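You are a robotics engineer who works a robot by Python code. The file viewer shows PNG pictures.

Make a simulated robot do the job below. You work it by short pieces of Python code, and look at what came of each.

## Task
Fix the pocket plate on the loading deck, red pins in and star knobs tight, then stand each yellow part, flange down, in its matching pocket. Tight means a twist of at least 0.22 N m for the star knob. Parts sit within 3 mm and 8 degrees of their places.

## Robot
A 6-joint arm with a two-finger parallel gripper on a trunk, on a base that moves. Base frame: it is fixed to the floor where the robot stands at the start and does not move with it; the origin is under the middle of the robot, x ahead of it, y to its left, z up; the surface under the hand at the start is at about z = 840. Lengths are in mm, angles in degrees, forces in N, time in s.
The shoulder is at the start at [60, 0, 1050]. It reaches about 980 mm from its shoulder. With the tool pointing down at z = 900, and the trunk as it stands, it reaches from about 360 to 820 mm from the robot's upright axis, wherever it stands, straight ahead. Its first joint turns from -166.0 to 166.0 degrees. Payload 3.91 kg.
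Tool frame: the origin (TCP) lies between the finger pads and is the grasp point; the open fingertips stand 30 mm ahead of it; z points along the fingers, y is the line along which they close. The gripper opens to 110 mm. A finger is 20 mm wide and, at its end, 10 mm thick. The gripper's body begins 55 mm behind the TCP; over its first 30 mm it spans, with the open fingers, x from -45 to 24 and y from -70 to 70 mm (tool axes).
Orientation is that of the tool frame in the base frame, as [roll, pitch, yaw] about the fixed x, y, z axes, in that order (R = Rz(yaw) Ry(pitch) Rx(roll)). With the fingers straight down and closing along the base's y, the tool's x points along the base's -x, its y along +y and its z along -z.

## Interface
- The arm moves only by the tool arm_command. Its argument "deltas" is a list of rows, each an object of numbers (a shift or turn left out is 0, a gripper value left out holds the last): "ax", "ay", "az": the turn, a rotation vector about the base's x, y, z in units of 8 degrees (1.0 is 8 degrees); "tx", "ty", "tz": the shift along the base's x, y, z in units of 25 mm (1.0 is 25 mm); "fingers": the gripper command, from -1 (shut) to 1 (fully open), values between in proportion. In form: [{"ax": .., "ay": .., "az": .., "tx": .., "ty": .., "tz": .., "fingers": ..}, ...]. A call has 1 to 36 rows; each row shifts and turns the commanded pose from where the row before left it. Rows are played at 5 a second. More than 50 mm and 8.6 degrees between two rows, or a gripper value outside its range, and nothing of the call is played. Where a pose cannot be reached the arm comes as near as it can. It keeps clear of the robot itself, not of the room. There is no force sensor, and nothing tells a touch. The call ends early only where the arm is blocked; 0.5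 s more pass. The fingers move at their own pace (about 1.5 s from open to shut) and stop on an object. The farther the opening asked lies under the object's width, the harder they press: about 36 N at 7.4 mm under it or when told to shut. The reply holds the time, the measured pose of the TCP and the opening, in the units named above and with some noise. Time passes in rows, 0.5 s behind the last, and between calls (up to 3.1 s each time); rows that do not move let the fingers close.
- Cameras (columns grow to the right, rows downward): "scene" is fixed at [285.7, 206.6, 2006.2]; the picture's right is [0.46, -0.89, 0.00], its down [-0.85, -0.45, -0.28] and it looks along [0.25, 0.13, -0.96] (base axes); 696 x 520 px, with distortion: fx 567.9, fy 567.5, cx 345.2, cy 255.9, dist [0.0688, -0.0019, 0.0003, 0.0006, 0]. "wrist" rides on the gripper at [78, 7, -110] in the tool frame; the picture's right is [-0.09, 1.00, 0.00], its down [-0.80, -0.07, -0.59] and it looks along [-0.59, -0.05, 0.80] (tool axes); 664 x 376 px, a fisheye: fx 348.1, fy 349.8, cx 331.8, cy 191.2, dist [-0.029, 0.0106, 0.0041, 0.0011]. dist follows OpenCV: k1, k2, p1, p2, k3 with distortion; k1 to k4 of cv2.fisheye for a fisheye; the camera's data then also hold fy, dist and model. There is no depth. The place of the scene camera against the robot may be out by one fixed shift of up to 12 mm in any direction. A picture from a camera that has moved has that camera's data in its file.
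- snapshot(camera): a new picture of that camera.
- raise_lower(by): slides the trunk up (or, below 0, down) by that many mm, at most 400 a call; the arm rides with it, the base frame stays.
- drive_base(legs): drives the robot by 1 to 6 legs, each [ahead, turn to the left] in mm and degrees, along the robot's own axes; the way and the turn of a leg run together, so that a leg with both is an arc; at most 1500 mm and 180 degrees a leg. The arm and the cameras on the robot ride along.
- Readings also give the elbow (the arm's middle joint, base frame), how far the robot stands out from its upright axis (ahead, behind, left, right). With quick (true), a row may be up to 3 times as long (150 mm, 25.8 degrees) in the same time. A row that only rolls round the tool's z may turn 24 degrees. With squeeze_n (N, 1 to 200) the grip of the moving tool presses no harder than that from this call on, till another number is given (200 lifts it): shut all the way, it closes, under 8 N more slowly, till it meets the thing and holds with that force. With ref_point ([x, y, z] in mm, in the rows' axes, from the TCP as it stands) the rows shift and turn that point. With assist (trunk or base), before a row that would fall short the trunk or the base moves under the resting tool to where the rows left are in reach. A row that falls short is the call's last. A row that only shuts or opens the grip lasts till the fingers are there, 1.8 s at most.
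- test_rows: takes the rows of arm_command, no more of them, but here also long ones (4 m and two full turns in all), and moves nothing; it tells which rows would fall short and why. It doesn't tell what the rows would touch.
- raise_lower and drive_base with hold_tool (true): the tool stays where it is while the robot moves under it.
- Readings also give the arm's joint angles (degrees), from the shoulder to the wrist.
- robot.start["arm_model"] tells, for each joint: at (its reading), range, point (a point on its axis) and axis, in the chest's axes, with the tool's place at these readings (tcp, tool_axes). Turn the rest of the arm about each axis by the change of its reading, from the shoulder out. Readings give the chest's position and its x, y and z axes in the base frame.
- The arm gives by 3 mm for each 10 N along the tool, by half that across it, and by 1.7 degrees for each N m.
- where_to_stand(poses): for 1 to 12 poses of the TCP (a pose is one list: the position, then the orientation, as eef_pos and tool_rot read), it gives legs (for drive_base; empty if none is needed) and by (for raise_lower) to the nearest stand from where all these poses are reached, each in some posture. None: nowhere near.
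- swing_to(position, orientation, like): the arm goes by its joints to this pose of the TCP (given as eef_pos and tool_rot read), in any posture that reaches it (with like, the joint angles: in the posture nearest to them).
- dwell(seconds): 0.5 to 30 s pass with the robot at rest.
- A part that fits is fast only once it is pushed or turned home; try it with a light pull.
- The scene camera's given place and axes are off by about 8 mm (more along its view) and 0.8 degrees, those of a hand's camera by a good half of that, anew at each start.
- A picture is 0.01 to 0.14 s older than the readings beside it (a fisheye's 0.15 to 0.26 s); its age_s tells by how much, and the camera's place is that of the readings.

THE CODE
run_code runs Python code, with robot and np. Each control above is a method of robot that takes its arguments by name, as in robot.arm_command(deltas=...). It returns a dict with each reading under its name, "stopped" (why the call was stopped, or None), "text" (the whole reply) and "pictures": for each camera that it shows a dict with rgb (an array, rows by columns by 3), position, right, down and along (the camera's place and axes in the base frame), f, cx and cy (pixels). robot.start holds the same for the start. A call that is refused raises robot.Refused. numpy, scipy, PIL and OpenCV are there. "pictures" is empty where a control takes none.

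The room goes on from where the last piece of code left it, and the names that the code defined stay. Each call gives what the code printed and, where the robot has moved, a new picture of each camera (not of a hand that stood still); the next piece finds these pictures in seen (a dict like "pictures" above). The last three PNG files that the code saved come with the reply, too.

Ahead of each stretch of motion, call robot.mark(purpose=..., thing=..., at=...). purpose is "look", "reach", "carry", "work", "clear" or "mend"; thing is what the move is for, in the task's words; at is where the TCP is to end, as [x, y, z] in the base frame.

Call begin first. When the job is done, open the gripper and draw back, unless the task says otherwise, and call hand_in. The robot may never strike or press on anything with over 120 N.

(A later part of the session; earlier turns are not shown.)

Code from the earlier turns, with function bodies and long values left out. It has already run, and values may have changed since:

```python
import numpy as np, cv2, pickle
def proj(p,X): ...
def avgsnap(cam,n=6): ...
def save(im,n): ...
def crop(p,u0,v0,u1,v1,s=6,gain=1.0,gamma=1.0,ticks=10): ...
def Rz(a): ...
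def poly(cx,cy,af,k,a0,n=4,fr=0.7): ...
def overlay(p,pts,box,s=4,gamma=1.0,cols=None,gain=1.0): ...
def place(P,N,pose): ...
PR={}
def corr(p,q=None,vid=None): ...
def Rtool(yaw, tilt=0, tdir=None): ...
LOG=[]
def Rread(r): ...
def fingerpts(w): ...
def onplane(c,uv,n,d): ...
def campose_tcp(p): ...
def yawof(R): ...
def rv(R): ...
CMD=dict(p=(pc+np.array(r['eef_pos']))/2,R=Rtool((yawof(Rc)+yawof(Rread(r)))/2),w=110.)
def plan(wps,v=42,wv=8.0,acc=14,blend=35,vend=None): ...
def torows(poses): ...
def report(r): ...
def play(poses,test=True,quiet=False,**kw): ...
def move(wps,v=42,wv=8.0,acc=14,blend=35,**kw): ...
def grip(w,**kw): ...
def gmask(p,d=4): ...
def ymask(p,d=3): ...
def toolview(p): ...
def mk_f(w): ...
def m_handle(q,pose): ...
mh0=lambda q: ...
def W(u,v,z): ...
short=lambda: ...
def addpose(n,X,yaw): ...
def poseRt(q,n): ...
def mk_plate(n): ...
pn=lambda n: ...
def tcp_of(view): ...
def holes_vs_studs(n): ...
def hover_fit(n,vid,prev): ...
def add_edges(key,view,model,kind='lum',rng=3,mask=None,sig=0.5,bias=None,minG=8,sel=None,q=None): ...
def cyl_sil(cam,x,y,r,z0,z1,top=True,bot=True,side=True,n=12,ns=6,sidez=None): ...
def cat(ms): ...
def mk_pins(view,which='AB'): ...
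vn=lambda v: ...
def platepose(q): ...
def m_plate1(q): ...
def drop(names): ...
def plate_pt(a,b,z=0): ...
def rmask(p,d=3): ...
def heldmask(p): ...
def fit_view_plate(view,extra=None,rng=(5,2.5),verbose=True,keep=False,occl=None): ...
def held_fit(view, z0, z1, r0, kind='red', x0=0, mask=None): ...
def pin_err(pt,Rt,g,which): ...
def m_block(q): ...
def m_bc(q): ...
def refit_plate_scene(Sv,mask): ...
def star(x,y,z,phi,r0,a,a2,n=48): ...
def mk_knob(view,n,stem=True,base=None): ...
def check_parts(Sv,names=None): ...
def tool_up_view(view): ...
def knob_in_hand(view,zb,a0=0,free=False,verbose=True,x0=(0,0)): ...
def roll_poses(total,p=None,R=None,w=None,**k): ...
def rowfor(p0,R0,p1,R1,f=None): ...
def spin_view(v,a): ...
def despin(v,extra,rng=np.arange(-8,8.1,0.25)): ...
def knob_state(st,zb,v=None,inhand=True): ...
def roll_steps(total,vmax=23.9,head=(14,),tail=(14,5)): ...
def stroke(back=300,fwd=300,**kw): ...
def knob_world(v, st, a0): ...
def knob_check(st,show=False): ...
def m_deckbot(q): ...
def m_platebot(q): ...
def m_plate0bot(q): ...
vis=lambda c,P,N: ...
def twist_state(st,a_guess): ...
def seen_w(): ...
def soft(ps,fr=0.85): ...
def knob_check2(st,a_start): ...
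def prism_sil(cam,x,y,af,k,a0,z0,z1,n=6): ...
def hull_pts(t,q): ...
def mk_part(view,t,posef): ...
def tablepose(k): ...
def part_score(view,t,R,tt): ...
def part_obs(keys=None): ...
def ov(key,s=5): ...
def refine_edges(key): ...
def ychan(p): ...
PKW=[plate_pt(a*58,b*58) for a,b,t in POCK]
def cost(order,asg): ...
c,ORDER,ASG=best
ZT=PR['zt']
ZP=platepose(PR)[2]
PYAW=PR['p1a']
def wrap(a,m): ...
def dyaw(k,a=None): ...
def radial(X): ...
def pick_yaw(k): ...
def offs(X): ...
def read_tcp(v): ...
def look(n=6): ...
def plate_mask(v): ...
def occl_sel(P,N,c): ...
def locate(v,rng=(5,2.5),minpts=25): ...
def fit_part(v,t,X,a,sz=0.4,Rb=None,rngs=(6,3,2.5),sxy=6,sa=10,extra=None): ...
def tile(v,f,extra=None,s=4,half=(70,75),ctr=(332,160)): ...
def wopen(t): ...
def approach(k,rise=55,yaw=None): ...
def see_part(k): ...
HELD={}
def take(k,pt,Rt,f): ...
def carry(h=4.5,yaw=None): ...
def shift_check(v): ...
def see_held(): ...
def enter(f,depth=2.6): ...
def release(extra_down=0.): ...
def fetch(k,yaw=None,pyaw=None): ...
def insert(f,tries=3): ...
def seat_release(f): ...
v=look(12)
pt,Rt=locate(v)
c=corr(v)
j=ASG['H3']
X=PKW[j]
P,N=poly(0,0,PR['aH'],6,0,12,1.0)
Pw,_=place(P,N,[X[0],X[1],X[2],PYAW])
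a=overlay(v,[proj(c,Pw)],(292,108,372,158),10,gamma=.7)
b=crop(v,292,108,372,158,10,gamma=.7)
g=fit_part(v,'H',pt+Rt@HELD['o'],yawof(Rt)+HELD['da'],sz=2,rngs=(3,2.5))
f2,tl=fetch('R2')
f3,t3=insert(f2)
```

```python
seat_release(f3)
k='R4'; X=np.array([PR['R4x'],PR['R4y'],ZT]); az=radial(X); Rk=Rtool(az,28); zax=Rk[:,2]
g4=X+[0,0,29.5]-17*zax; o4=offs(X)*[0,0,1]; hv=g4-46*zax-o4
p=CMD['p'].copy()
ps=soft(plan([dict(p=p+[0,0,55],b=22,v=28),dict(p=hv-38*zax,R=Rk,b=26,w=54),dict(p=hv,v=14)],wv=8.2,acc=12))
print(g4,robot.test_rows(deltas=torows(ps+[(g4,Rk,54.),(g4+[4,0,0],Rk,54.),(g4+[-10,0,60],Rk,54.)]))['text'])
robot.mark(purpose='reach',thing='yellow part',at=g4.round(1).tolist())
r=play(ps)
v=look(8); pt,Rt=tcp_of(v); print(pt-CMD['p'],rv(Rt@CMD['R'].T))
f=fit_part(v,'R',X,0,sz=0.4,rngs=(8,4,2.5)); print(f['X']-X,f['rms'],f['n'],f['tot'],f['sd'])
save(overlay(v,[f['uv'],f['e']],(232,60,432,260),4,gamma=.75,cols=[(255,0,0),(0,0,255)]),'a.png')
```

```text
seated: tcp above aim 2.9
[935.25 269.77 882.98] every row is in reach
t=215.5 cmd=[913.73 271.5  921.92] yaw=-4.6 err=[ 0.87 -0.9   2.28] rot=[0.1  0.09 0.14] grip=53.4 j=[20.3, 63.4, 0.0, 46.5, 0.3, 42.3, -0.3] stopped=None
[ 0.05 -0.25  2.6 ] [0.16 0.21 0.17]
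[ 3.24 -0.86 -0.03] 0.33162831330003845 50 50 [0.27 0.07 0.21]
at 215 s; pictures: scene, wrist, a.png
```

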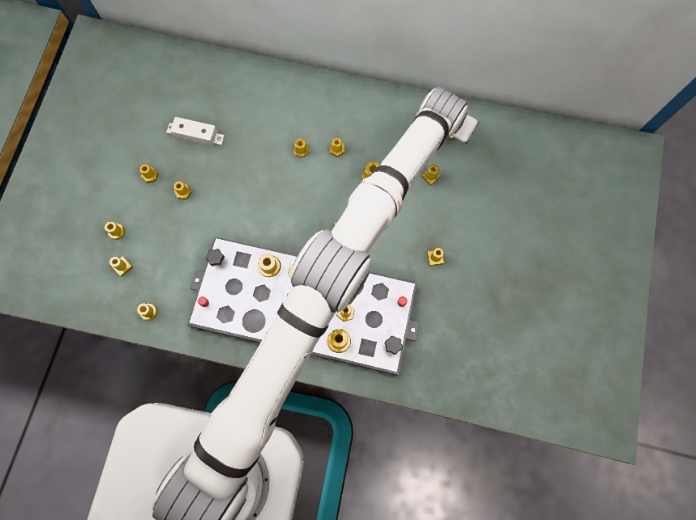

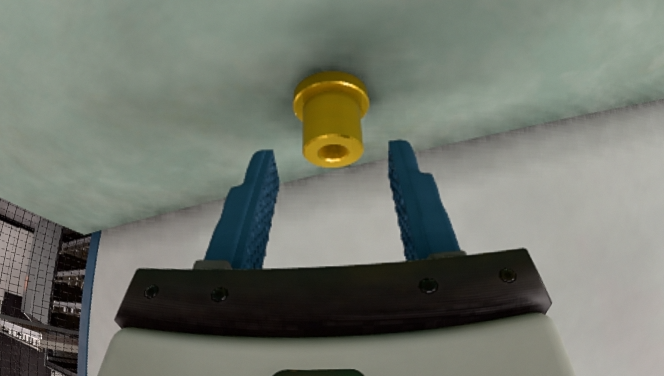

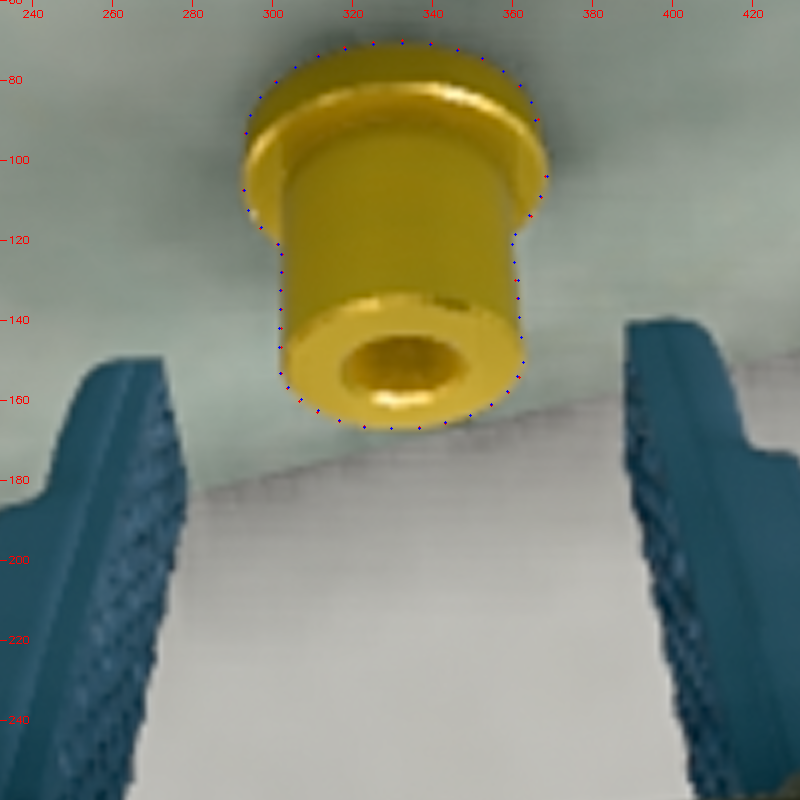

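```python
g=g4+[2.2,-0.8,0]-[0.3,-0.3,1.9]
ps=plan([dict(p=g,w=43)],v=14,acc=9); ps.append((g,CMD['R'],0.))
r=play(ps)
v=look(10); pt,Rt=tcp_of(v); print(pt-CMD['p'],rv(Rt@CMD['R'].T))
f1=fit_part(v,'R',X+[2.5,-.8,0],0,sz=0.5,rngs=(6,3,2.5)); print(f1['X']-X,f1['rms'],f1['n'],f1['tot'],f1['sd'])
HELD.clear(); HELD.update(k='R4',o=Rt.T@(f1['X']-pt),da=0,w=r['grip_width'],f=f1); print(HELD['o'])
save(overlay(v,[f1['uv'],f1['e']],(252,80,412,260),4,gamma=.75,cols=[(255,0,0),(0,0,255)]),'a.png')
XP=PKW[ASG['R4']]
def r4plan(az):
    R1=Rtool(az,28); tgt=np.r_[XP[:2],ZP+5]-R1@HELD['o']-offs(XP); p=CMD['p'].copy()
    return tgt,soft(plan([dict(p=np.r_[p[:2]-[12,0],962],b=36,v=30),dict(p=np.r_[tgt[:2],966],R=R1,b=26),dict(p=tgt,v=15)],wv=8.0,acc=12))
tgt,ps=r4plan(75); print(len(ps),tgt,robot.test_rows(deltas=torows(ps+[(tgt-[0,0,12],ps[-1][1],0.)]))['text'])
```

```text
t=217.5 cmd=[937.15 269.27 881.08] yaw=-4.6 err=[ 0.75 -1.07  2.22] rot=[0.1  0.09 0.14] grip=33.3 j=[20.3, 73.0, 0.0, 33.2, 0.2, 46.0, -0.3] stopped=None
[ 0.07 -0.88  2.35] [0.07 0.12 0.17]
[ 2.38 -1.5   0.6 ] 0.3476881070625994 30 50 [0.22 0.08 0.15]
[13.32 -0.15 43.14]
20 [519.1  291.13 912.9 ] every row is in reach
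at 218 s; pictures: scene, wrist, a.png
```

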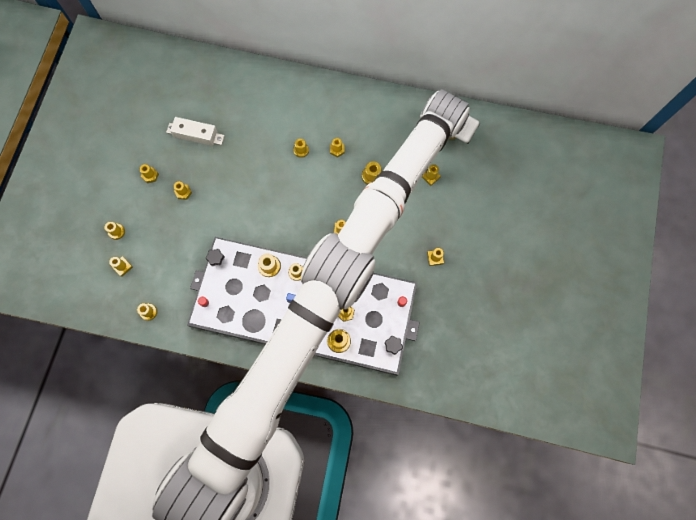

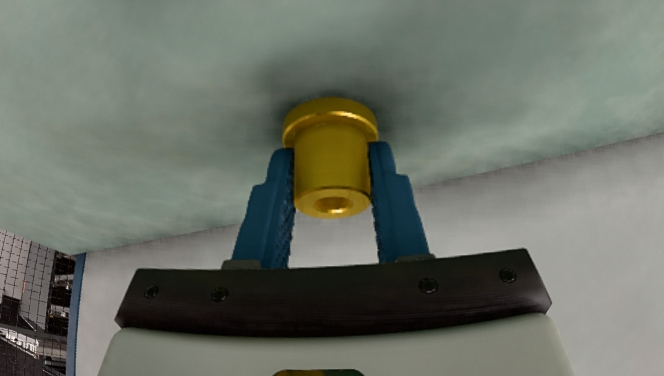

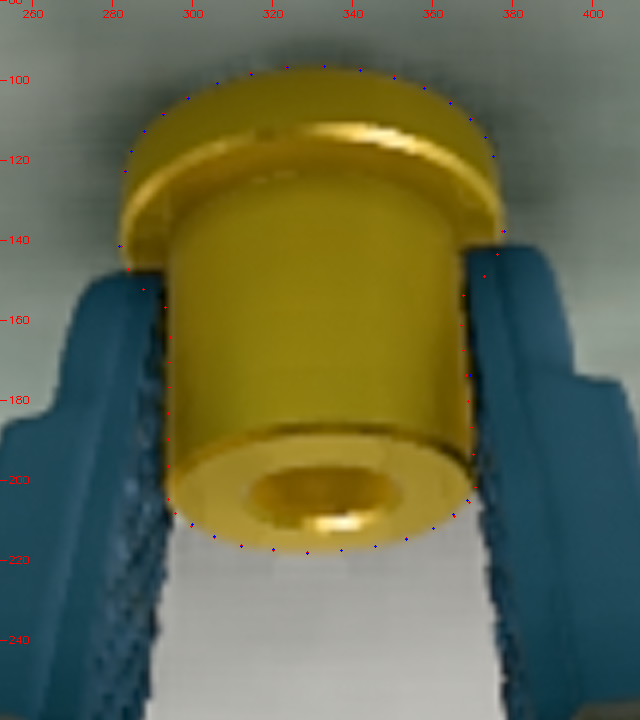

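```python
robot.mark(purpose='carry',thing='yellow part',at=(tgt-[0,0,10]).round(1).tolist())
r=play(ps)
v2,f2=see_held()
g=fit_part(v2,'R',f2['pt']+f2['Rt']@HELD['o'],0,sz=1.0,rngs=(3,2.5),sxy=1.5); print(f2['Rt'].T@(g['X']-f2['pt']),g['rms'],g['n'],g['sd'],PKW[ASG['R4']]-g['X'])
save(tile(v2,g,proj(corr(v2),m_plate1(PR)[0]),s=6,half=(80,85)),'a.png')
```

```text
t=222.0 cmd=[519.1  291.13 912.9 ] yaw=75.0 err=[ 0.6  -0.53  1.8 ] rot=[-0.  -0.  -0.2] grip=33.3 j=[34.5, 25.9, 0.0, 122.9, 44.1, 42.4, -130.0] stopped=None
  view: 194 plate pts rms 0.30 tcp-cmd [-0.73 -1.05  1.61] rot [ 0.13  0.03 -0.12] sd [0.15 0.08 0.12]
  R4 to pocket [0.44 1.46] turn 0.00 base above plate 4.85 | top rim shift -0.16 px, grip 33.3
[13.72 -0.19 42.92] 0.7358734977603321 24 [0.15 0.24 0.16] [ 0.52  1.91 -4.86]
at 222 s; pictures: scene, wrist, a.png
```

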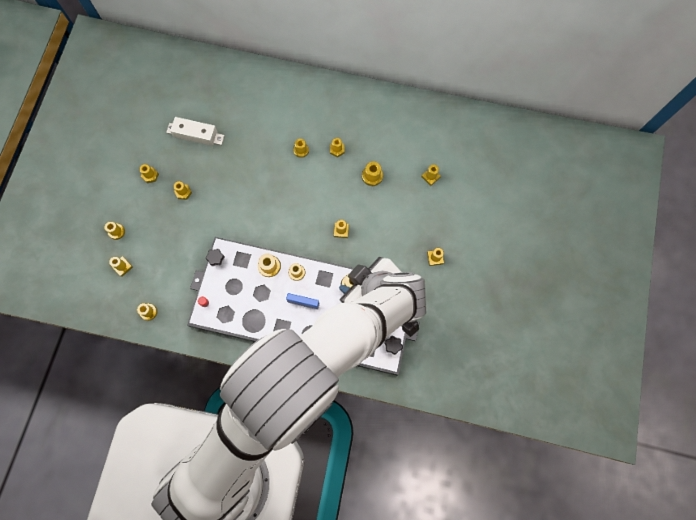

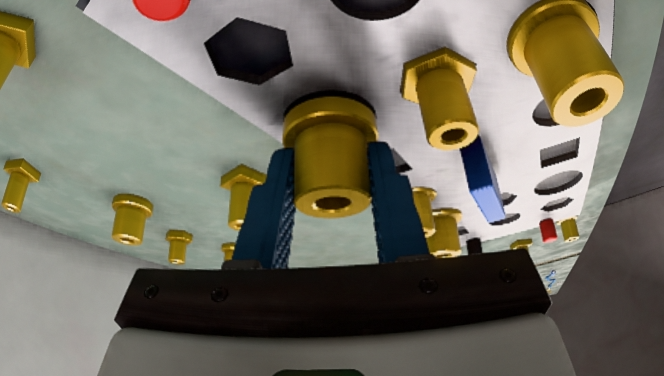

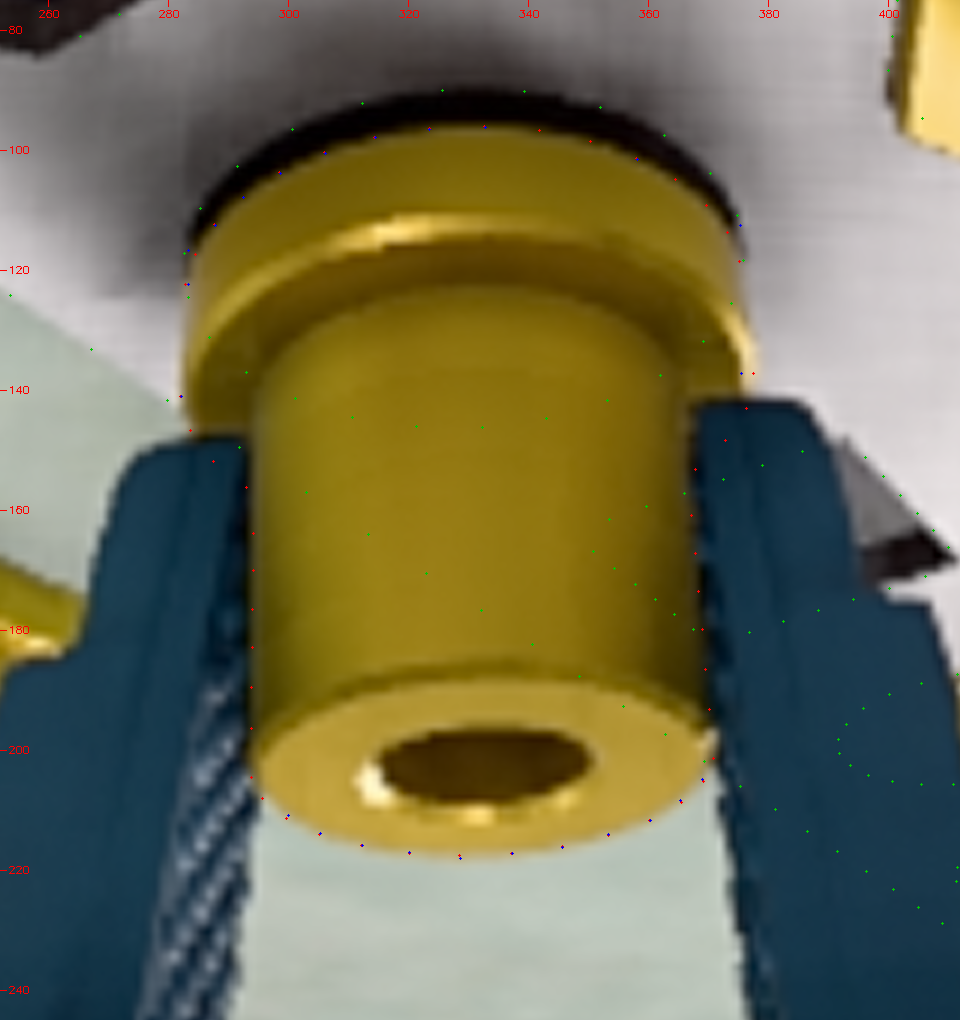

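```python
HELD['o']=(HELD['o']+f2['Rt'].T@(g['X']-f2['pt']))/2
f2['err']=np.array([0.48,1.68])
f3,t3=insert(f2); save(t3,'a.png')
```

```text
t=223.3 cmd=[519.58 292.81 904.45] yaw=75.0 err=[ 0.32 -0.91  2.65] rot=[-0.  -0.  -0.2] grip=33.3 j=[34.3, 26.9, 0.0, 123.1, 45.2, 41.4, -131.2] stopped=None
  view: 187 plate pts rms 0.29 tcp-cmd [-0.52 -0.6   1.58] rot [ 0.12  0.05 -0.11] sd [0.13 0.08 0.1 ]
  R4 to pocket [-0.19 -0.44] turn 0.00 base above plate -3.63 | top rim shift -0.10 px, grip 33.3
at 223 s; pictures: scene, wrist, a.png
```

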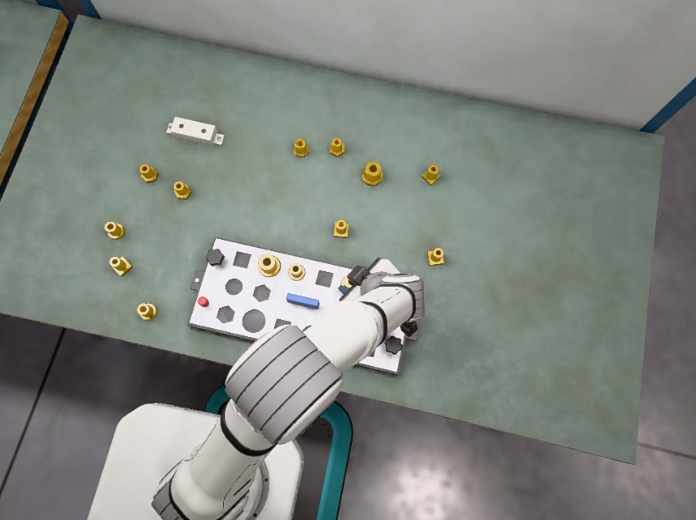

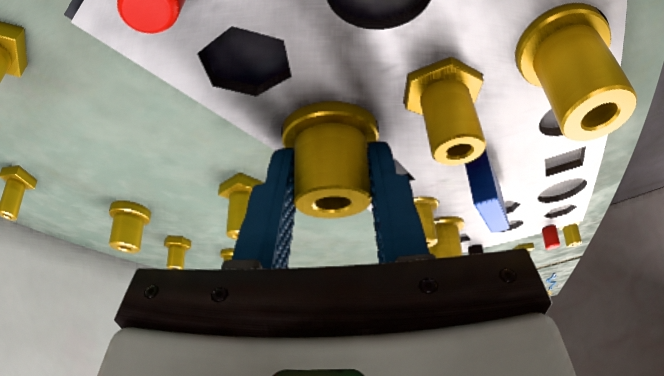

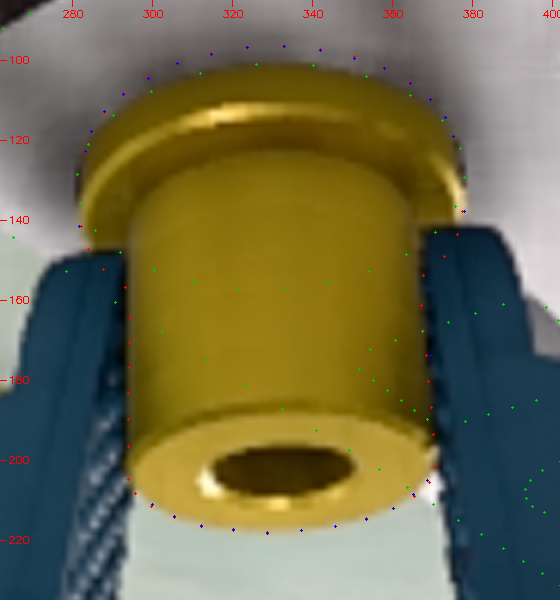

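```python
seat_release(f3)
f2,tl=fetch('R3',yaw=22.); f3,t3=insert(f2); save(np.hstack(tl[1:]+[t3]),'a.png')
```

```text
seated: tcp above aim 3.8
t=228.0 cmd=[765.17 372.95 916.45] yaw=22.0 err=[ 2.23 -1.85  0.95] rot=[0.19 0.08 0.2 ] grip=50.1 j=[12.7, 52.1, 0.0, 66.4, 0.1, 61.6, -19.4] stopped=None
  view: 0 plate pts rms 0.00 tcp-cmd [ 1.42 -0.37  1.47] rot [0.13 0.08 0.24] sd [9 9 9]
  R3: moved by [ 1.21 -0.16 -0.13] yaw 0.0 (was 0.0) rms 0.31 n 34/36 in tool [ 0.18  0.34 79.58]
t=229.9 cmd=[764.76 373.38 884.  ] yaw=22.0 err=[ 0.34 -0.58  1.9 ] rot=[0.06 0.13 0.2 ] grip=33.8 j=[12.6, 54.4, 0.0, 67.3, 0.0, 58.5, -19.3] stopped=None
  view: 0 plate pts rms 0.00 tcp-cmd [ 0.11 -0.2   1.61] rot [0.17 0.11 0.18] sd [9 9 9]
  held R3: in tool [-0.13 -0.22 47.15] angle -22.18 (turned 0.00) rms 0.20 n 23/40 tcp above table 47.14 grip 33.8
t=234.1 cmd=[366.82 440.49 915.17] yaw=20.9 err=[ 0.28 -1.39  1.63] rot=[-0.06 -0.13  0.38] grip=33.8 j=[-4.4, 9.6, 0.0, 144.4, -0.2, 25.8, -1.0] stopped=None
  view: 193 plate pts rms 0.19 tcp-cmd [0.36 1.01 1.65] rot [ 0.02 -0.22  0.19] sd [0.12 0.15 0.13]
  R3 to pocket [-0.59 -0.26] turn 0.00 base above plate 4.33 | top rim shift 0.64 px, grip 33.8
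t=235.2 cmd=[366.22 440.23 907.24] yaw=20.9 err=[ 1.68 -0.63  1.26] rot=[-0.02 -0.22  0.38] grip=33.8 j=[-4.4, 10.7, 0.0, 145.0, -0.2, 24.0, -1.1] stopped=None
  view: 188 plate pts rms 0.18 tcp-cmd [0.05 0.54 3.02] rot [ 0.06 -0.3   0.19] sd [0.11 0.14 0.13]
  R3 to pocket [0.26 0.44] turn 0.00 base above plate -2.23 | top rim shift 0.53 px, grip 33.8
  rests on the rim: centring again
t=235.7 cmd=[366.52 440.73 906.74] yaw=20.9 err=[ 1.48 -1.13  1.56] rot=[-0.06 -0.13  0.38] grip=33.8 j=[-4.4, 10.9, 0.0, 144.9, -0.2, 24.2, -1.1] stopped=None
  view: 181 plate pts rms 0.21 tcp-cmd [-0.26  0.09  1.37] rot [ 0.04 -0.2   0.19] sd [0.11 0.15 0.13]
  R3 to pocket [0.35 0.39] turn 0.00 base above plate -4.37 | top rim shift 0.40 px, grip 33.8
at 236 s; pictures: scene, wrist, a.png
```

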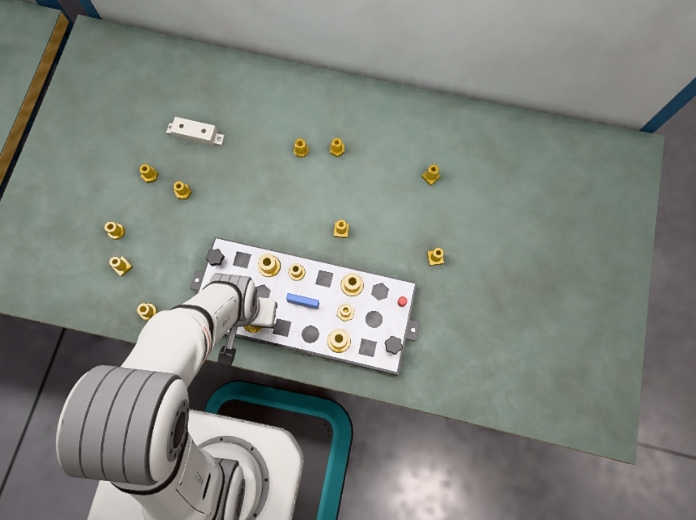

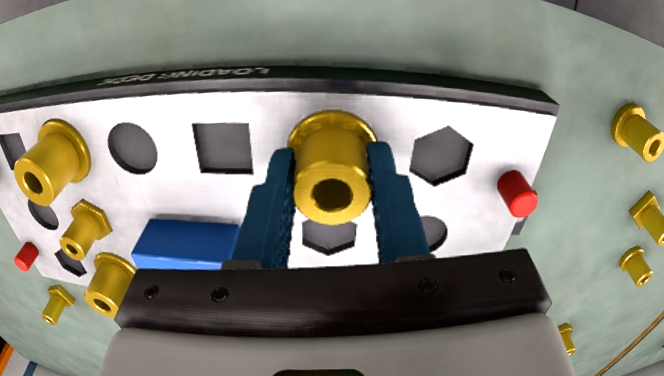

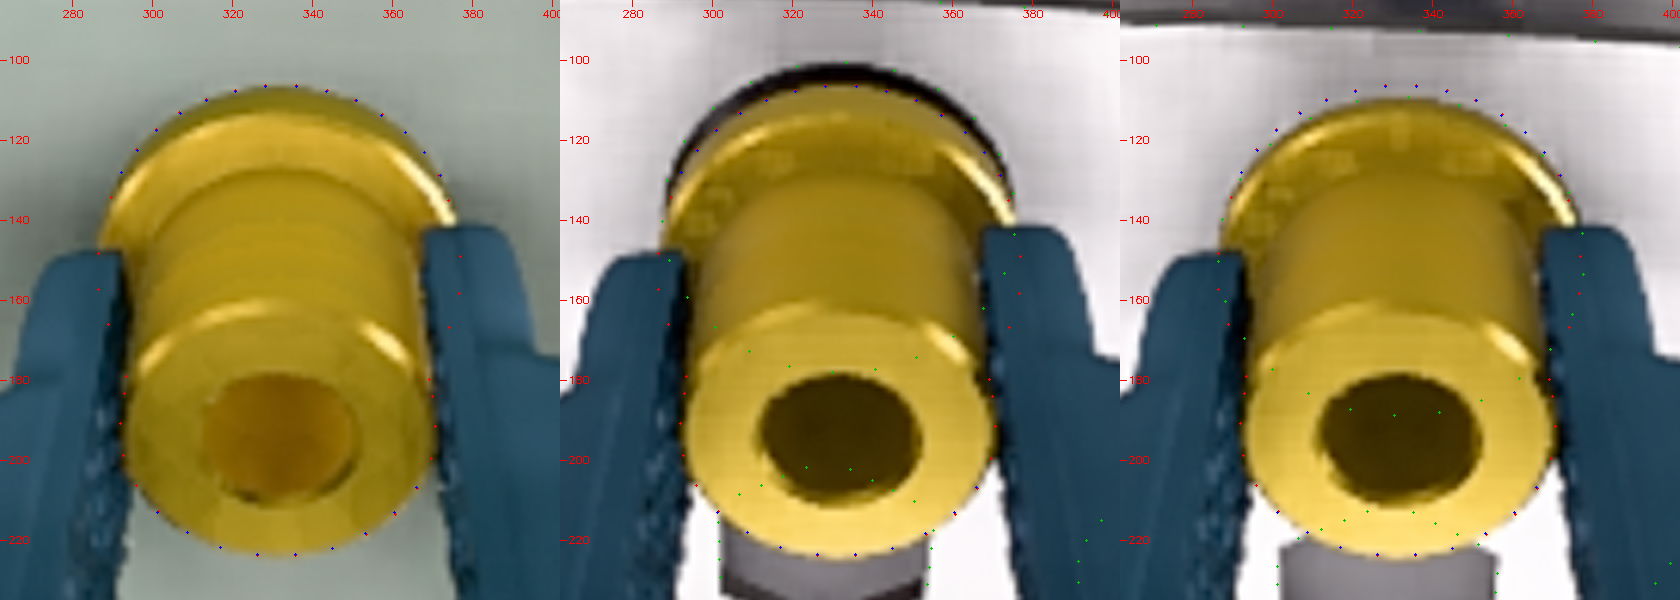

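```python
def insert(f,tries=3):
    enter(f,4.4); v,g=see_held()
    for i in range(tries):
        if g['h']<-2.1: break
        print('  not in yet: centring again'); assert abs(g['sc'])<1.5 and np.linalg.norm(g['err'])<2.5
        p=CMD['p']+np.r_[g['err']*1.15,0]; R=Rz(g['ea'])@CMD['R']
        play([(p,R,0.),(p,R,0.)],test=False); v,g=see_held()
    g['hcmd']=-4.4
    return g,tile(v,g,proj(corr(v),m_plate1(PR)[0]))
def seat_release(f):
    assert f['h']<-2.1
    k=HELD['k']; d=max(6.3+min(f['h'],f.get('hcmd',0)+0.7),0.8); p=CMD['p']+np.r_[0.5*f['err'],0]; R=CMD['R']
    play([(p-[0,0,d*.85],R,0.),(p-[0,0,d],R,0.)],test=False,quiet=True)
    print('  seated: tcp above aim %.1f'%(LOG[-1]['eef_pos'][2]-CMD['p'][2]))
    release()
seat_release(f3)
f2,tl=fetch('r2'); f3,t3=insert(f2); save(np.hstack(tl[1:]+[t3]),'a.png')
```

```text
seated: tcp above aim 3.0
t=240.0 cmd=[288.34 643.9  909.87] yaw=27.7 err=[-0.34 -0.9   1.33] rot=[-0.04 -0.14 -0.14] grip=41.4 j=[-40.7, 17.0, 0.0, 133.9, 0.0, 29.1, 28.5] stopped=None
  view: 119 plate pts rms 0.14 tcp-cmd [-0.28 -0.43  2.03] rot [ 0.09 -0.05 -0.02] sd [0.21 0.26 0.31]
  r2: moved by [0.09 0.37 0.01] yaw 0.0 (was 0.0) rms 0.29 n 35/40 in tool [-0.88  1.3  73.41]
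t=241.5 cmd=[288.58 645.57 883.45] yaw=27.7 err=[ 0.22 -0.57  0.85] rot=[-0.04 -0.14 -0.14] grip=23.0 j=[-40.8, 20.9, 0.0, 134.2, 0.0, 24.8, 28.6] stopped=None
  view: 102 plate pts rms 0.13 tcp-cmd [-0.2  -0.01  1.14] rot [ 0.03 -0.04 -0.02] sd [0.21 0.26 0.3 ]
  held r2: in tool [ 0.42 -0.26 46.2 ] angle -27.72 (turned 0.00) rms 0.29 n 24/44 tcp above table 46.12 grip 23.0
t=245.3 cmd=[395.18 328.12 914.44] yaw=12.8 err=[ 0.42 -1.72  1.56] rot=[-0.05 -0.22  0.07] grip=22.7 j=[17.7, 10.8, 0.0, 142.7, -0.1, 26.3, -15.1] stopped=None
  view: 220 plate pts rms 0.19 tcp-cmd [ 0.24 -0.85  2.84] rot [ 0.01 -0.15  0.13] sd [0.13 0.14 0.12]
  r2 to pocket [-0.54  1.5 ] turn 0.00 base above plate 5.75 | top rim shift 0.15 px, grip 22.7
t=246.7 cmd=[394.65 329.63 904.3 ] yaw=12.8 err=[ 0.85 -2.03  2.9 ] rot=[-0.05 -0.22  0.07] grip=22.7 j=[17.3, 12.2, 0.0, 143.2, -0.1, 24.5, -14.6] stopped=None
  view: 210 plate pts rms 0.18 tcp-cmd [ 0.13 -0.33  2.09] rot [ 0.01 -0.17  0.11] sd [0.12 0.14 0.12]
  r2 to pocket [ 0.09 -0.51] turn 0.00 base above plate -5.15 | top rim shift 0.45 px, grip 22.7
at 247 s; pictures: scene, wrist, a.png
```

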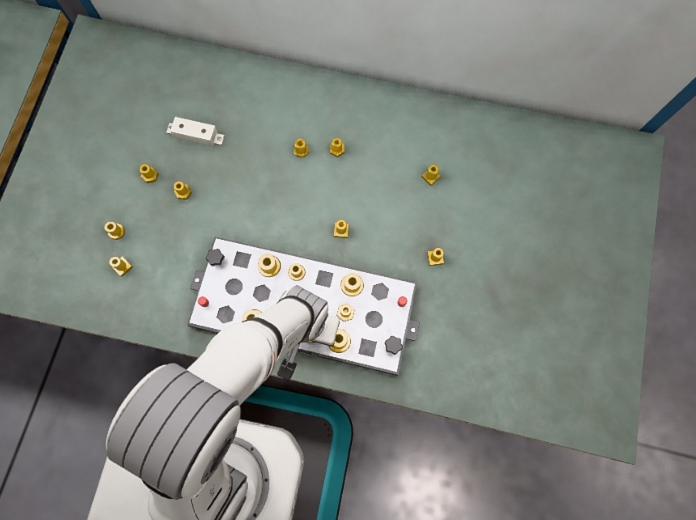

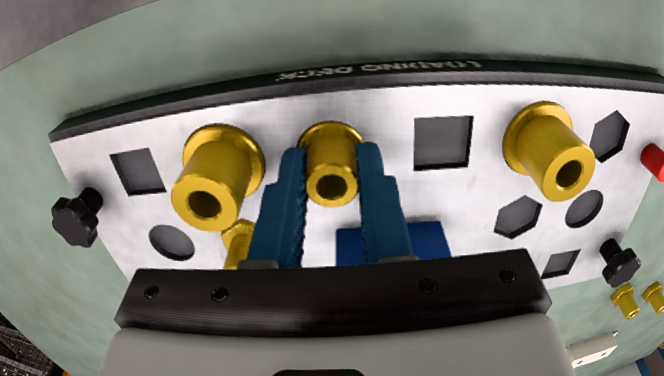

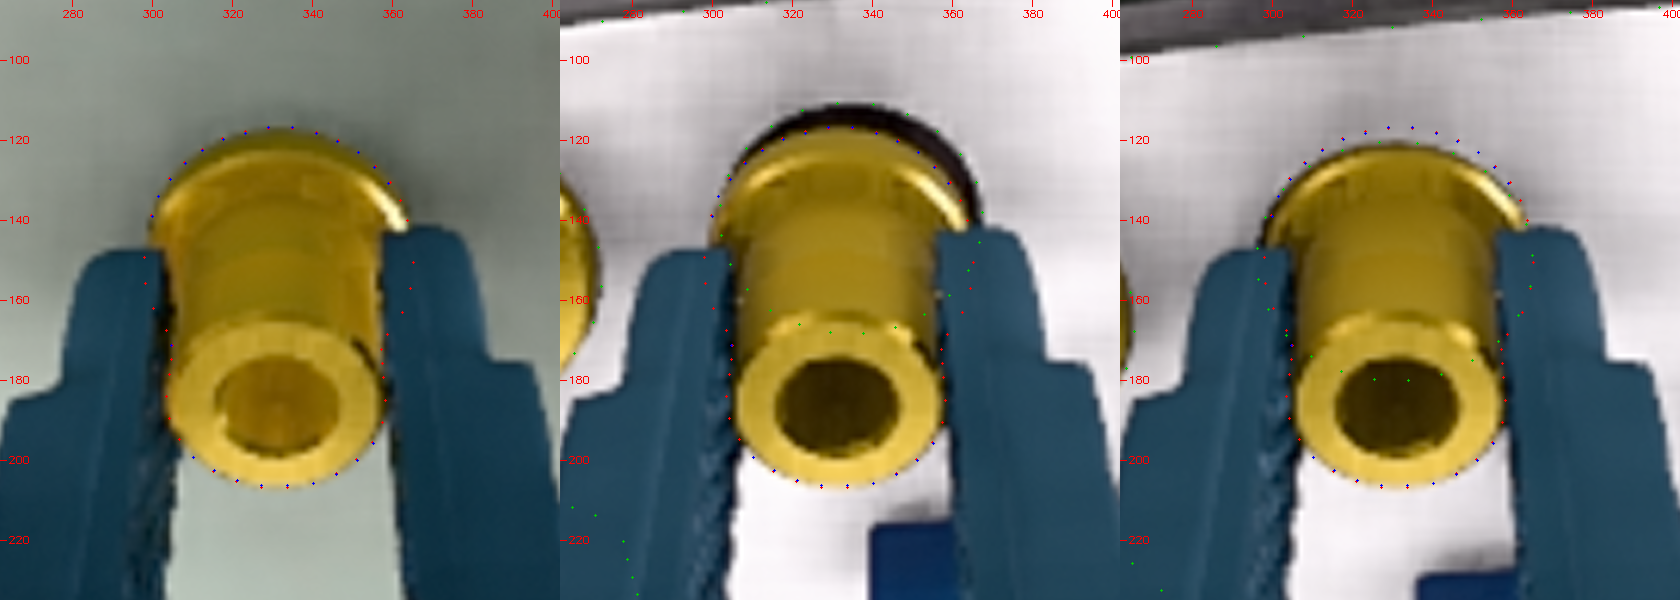

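```python
def seat_release(f):
    assert f['h']<-2.1
    if f['h']>-4.9:
        d=max(6.2+min(f['h'],f.get('hcmd',0)+0.7),0.8); p=CMD['p']+np.r_[0.5*f['err'],0]; R=CMD['R']
        play([(p-[0,0,d*.85],R,0.),(p-[0,0,d],R,0.)],test=False,quiet=True)
        print('  seated: tcp above aim %.1f'%(LOG[-1]['eef_pos'][2]-CMD['p'][2]))
    release()
seat_release(f3)
f2,tl=fetch('S2'); save(np.hstack(tl),'a.png')
```

```text
t=250.8 cmd=[621.88 376.15 918.15] yaw=10.9 err=[ 0.52 -1.55  1.55] rot=[ 0.    0.   -0.12] grip=37.5 j=[11.6, 33.5, 0.0, 102.0, 0.1, 44.4, -7.0] stopped=None
  view: 22 plate pts rms 0.00 tcp-cmd [-0.03 -1.25  1.71] rot [ 0.17 -0.07 -0.1 ] sd [9 9 9]
  S2: moved by [ 0.82 -1.11 -0.33] yaw 21.2 (was 21.3) rms 0.35 n 32/34 in tool [-0.81  0.08 81.72]
t=252.5 cmd=[622.77 376.61 883.76] yaw=10.9 err=[ 0.63 -0.41  2.34] rot=[-0.12  0.08 -0.12] grip=21.4 j=[11.6, 36.8, 0.0, 102.5, 0.1, 40.7, -6.9] stopped=None
  view: 22 plate pts rms 0.00 tcp-cmd [0.34 0.04 2.29] rot [ 0.08  0.08 -0.02] sd [9 9 9]
  held S2: in tool [ 0.48 -0.28 48.1 ] angle 10.57 (turned 0.27) rms 0.28 n 18/37 tcp above table 47.58 grip 21.4
t=255.5 cmd=[507.85 356.18 915.98] yaw=3.1 err=[-1.05 -1.38  1.52] rot=[-0.11  0.09  0.21] grip=21.4 j=[13.1, 21.8, 0.0, 123.9, -0.4, 34.4, -0.4] stopped=None
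  view: 136 plate pts rms 0.21 tcp-cmd [-0.74  0.12  1.84] rot [-0.24 -0.01  0.04] sd [0.15 0.19 0.08]
  S2 to pocket [0.64 0.33] turn 0.11 base above plate 4.39 | top rim shift 0.09 px, grip 21.4
at 256 s; pictures: scene, wrist, a.png
```

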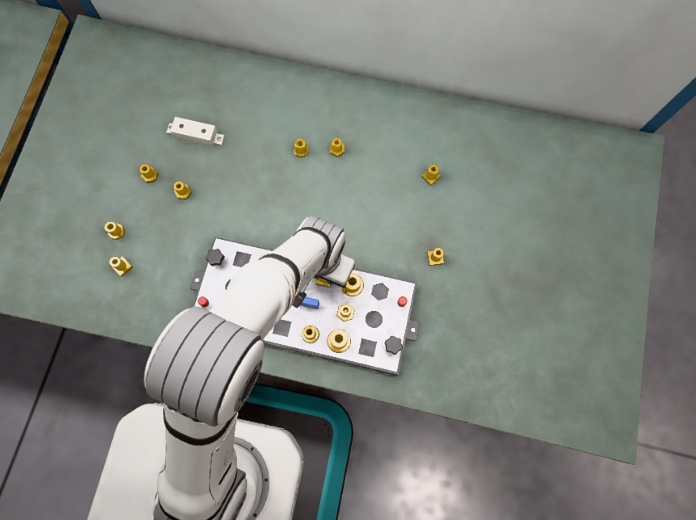

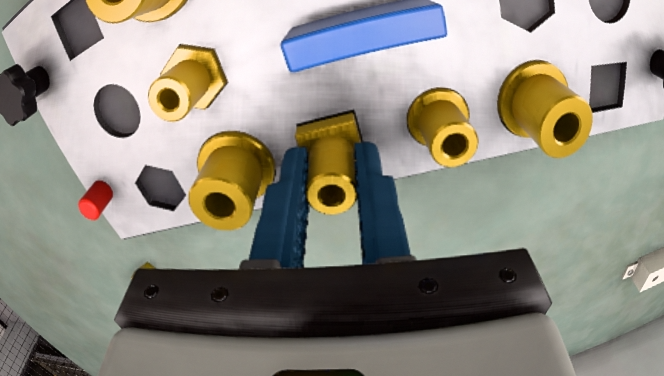

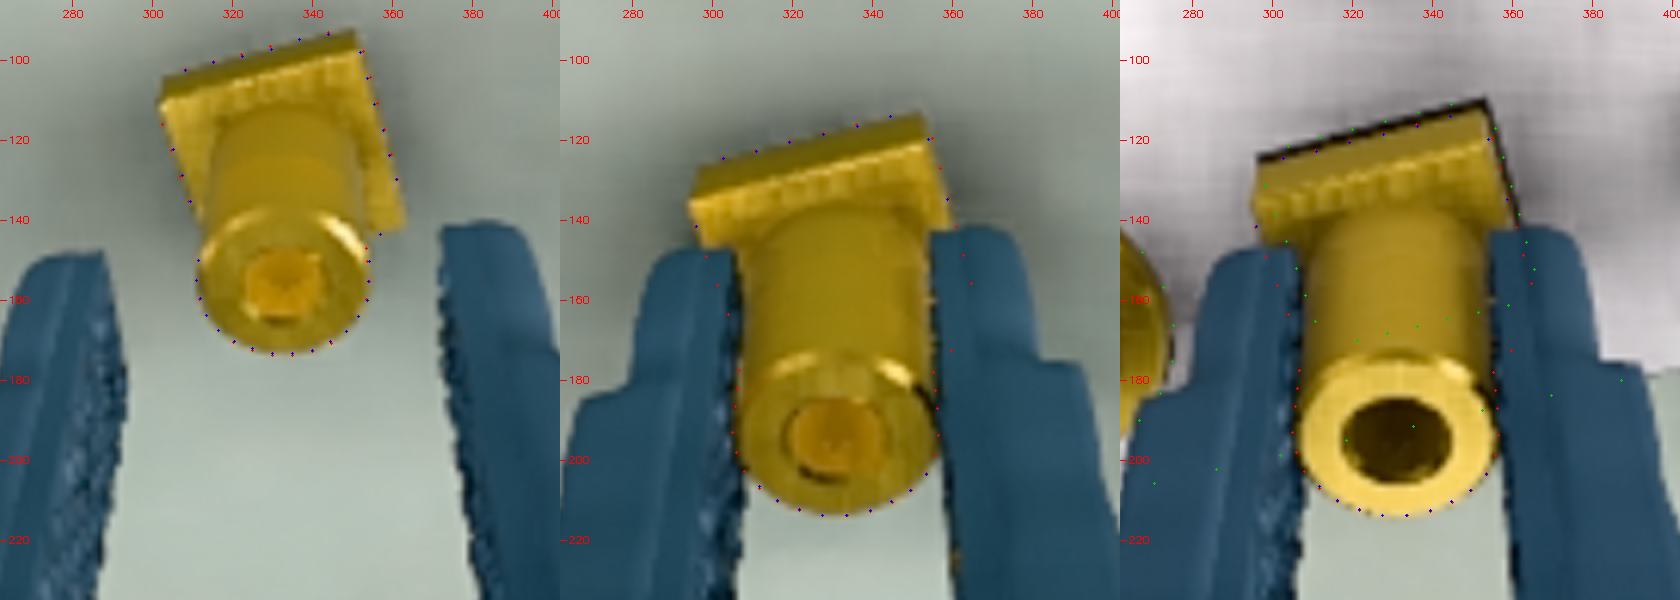

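```python
f3,t3=insert(f2); save(t3,'a.png')
```

```text
t=256.6 cmd=[508.49 356.52 907.19] yaw=3.2 err=[ 1.91 -1.02  1.11] rot=[-0.11  0.19  0.11] grip=21.4 j=[13.1, 22.9, 0.0, 123.9, -0.4, 33.3, -0.4] stopped=None
  view: 128 plate pts rms 0.23 tcp-cmd [0.17 0.08 3.41] rot [-0.23 -0.02 -0.04] sd [0.15 0.19 0.08]
  S2 to pocket [-0.91  0.03] turn 0.09 base above plate -2.84 | top rim shift 0.05 px, grip 21.4
at 257 s; pictures: scene, wrist, a.png
```

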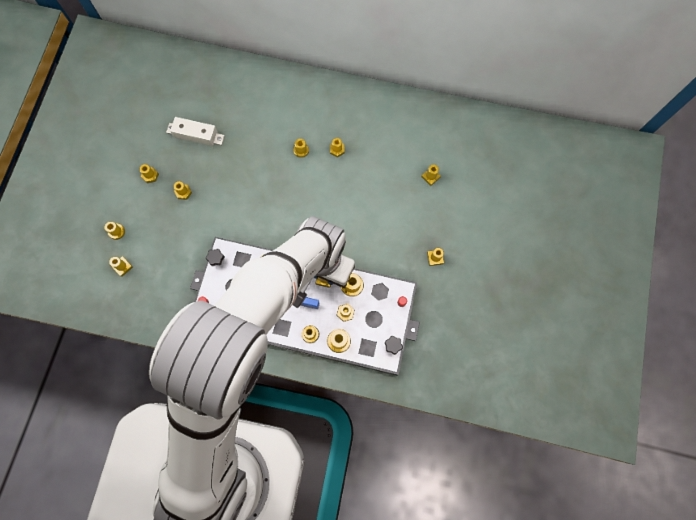

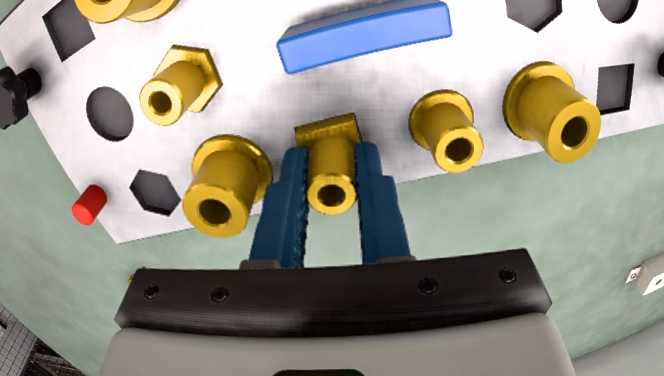

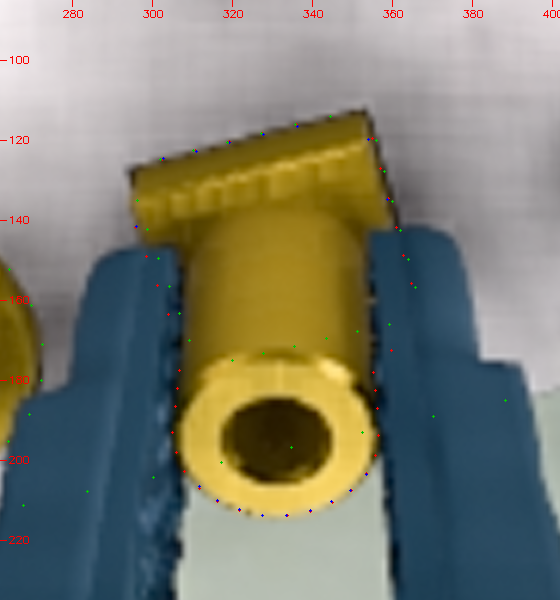

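```python
p=CMD['p']+[-0.6,0,0];R=CMD['R']
play([(p-[0,0,1.7],R,0.),(p-[0,0,2.2],R,0.)],test=False)
v4,f4=see_held(); save(tile(v4,f4,proj(corr(v4),m_plate1(PR)[0])),'a.png')
```

```text
t=257.1 cmd=[507.89 356.52 904.99] yaw=3.2 err=[ 0.71 -2.62  4.21] rot=[-0.1  -0.01  0.11] grip=21.4 j=[13.1, 23.0, 0.0, 124.1, -0.3, 32.9, -0.6] stopped=None
  view: 127 plate pts rms 0.21 tcp-cmd [ 0.55 -0.26  2.79] rot [-0.12 -0.07 -0.01] sd [0.15 0.19 0.08]
  S2 to pocket [-0.73  0.29] turn 0.05 base above plate -5.66 | top rim shift 0.05 px, grip 21.4
at 257 s; pictures: scene, wrist, a.png
```

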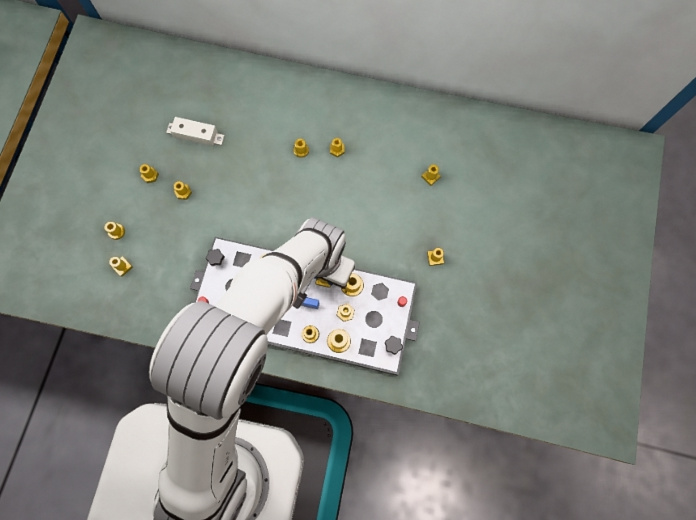

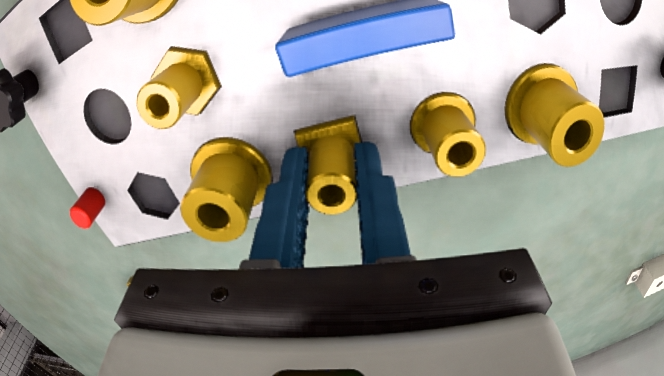

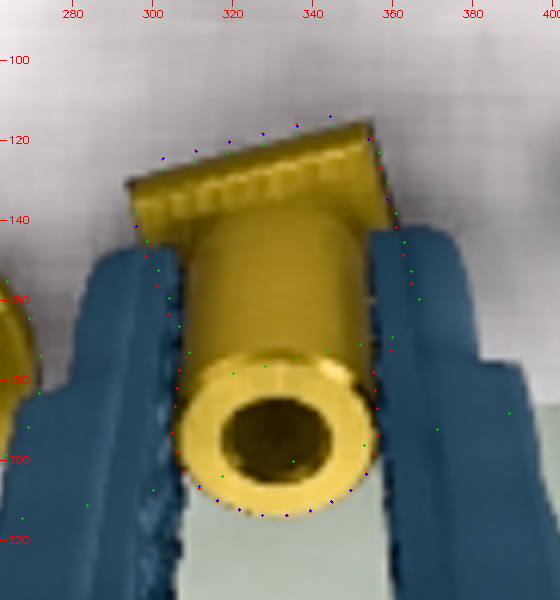

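```python
release()
f2,tl=fetch('H4'); f3,t3=insert(f2); save(np.hstack(tl[1:]+[t3]),'a.png')
```

```text
t=261.2 cmd=[785.67 470.98 912.32] yaw=9.9 err=[ 1.33 -1.88  1.18] rot=[ 0.33 -0.15  0.13] grip=38.3 j=[5.0, 57.7, 0.0, 55.8, 0.3, 66.5, 0.4] stopped=None
  view: 0 plate pts rms 0.00 tcp-cmd [ 0.8  -0.98  1.38] rot [ 0.42 -0.04  0.08] sd [9 9 9]
  H4: moved by [ 1.01 -0.16 -0.31] yaw -1.0 (was -0.6) rms 0.43 n 31/32 in tool [-0.49  0.18 75.54]
t=262.8 cmd=[786.18 471.79 884.09] yaw=9.9 err=[ 0.02 -2.59  0.71] rot=[ 0.31 -0.05  0.13] grip=21.1 j=[5.0, 59.9, 0.0, 56.0, 0.3, 64.1, 0.4] stopped=None
  view: 0 plate pts rms 0.00 tcp-cmd [ 0.28 -1.59  0.78] rot [0.41 0.08 0.24] sd [9 9 9]
  held H4: in tool [ 0.07 -0.38 46.8 ] angle -10.18 (turned 0.90) rms 0.25 n 18/36 tcp above table 46.40 grip 21.1
t=266.6 cmd=[535.38 243.75 914.8 ] yaw=-6.2 err=[ 0.52 -1.85  0.8 ] rot=[-0.    0.   -0.04] grip=21.0 j=[27.6, 25.7, 0.0, 117.2, 0.1, 37.1, -5.9] stopped=None
  view: 44 plate pts rms 0.22 tcp-cmd [ 0.11 -1.08  2.7 ] rot [ 0.09 -0.14 -0.16] sd [0.2  0.21 0.25]
  H4 to pocket [-0.51  1.12] turn 0.31 base above plate 5.37 | top rim shift 0.49 px, grip 21.0
t=267.8 cmd=[534.88 244.87 905.04] yaw=-5.7 err=[ 1.02 -1.77  1.26] rot=[ 0.1  -0.01 -0.  ] grip=21.0 j=[27.5, 26.7, 0.0, 117.6, 0.1, 35.7, -6.4] stopped=None
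  view: 42 plate pts rms 0.20 tcp-cmd [-0.18 -1.06  1.59] rot [ 0.17 -0.08 -0.01] sd [0.19 0.2  0.23]
  H4 to pocket [ 0.34 -0.09] turn -0.30 base above plate -5.51 | top rim shift 0.24 px, grip 21.0
at 268 s; pictures: scene, wrist, a.png
```

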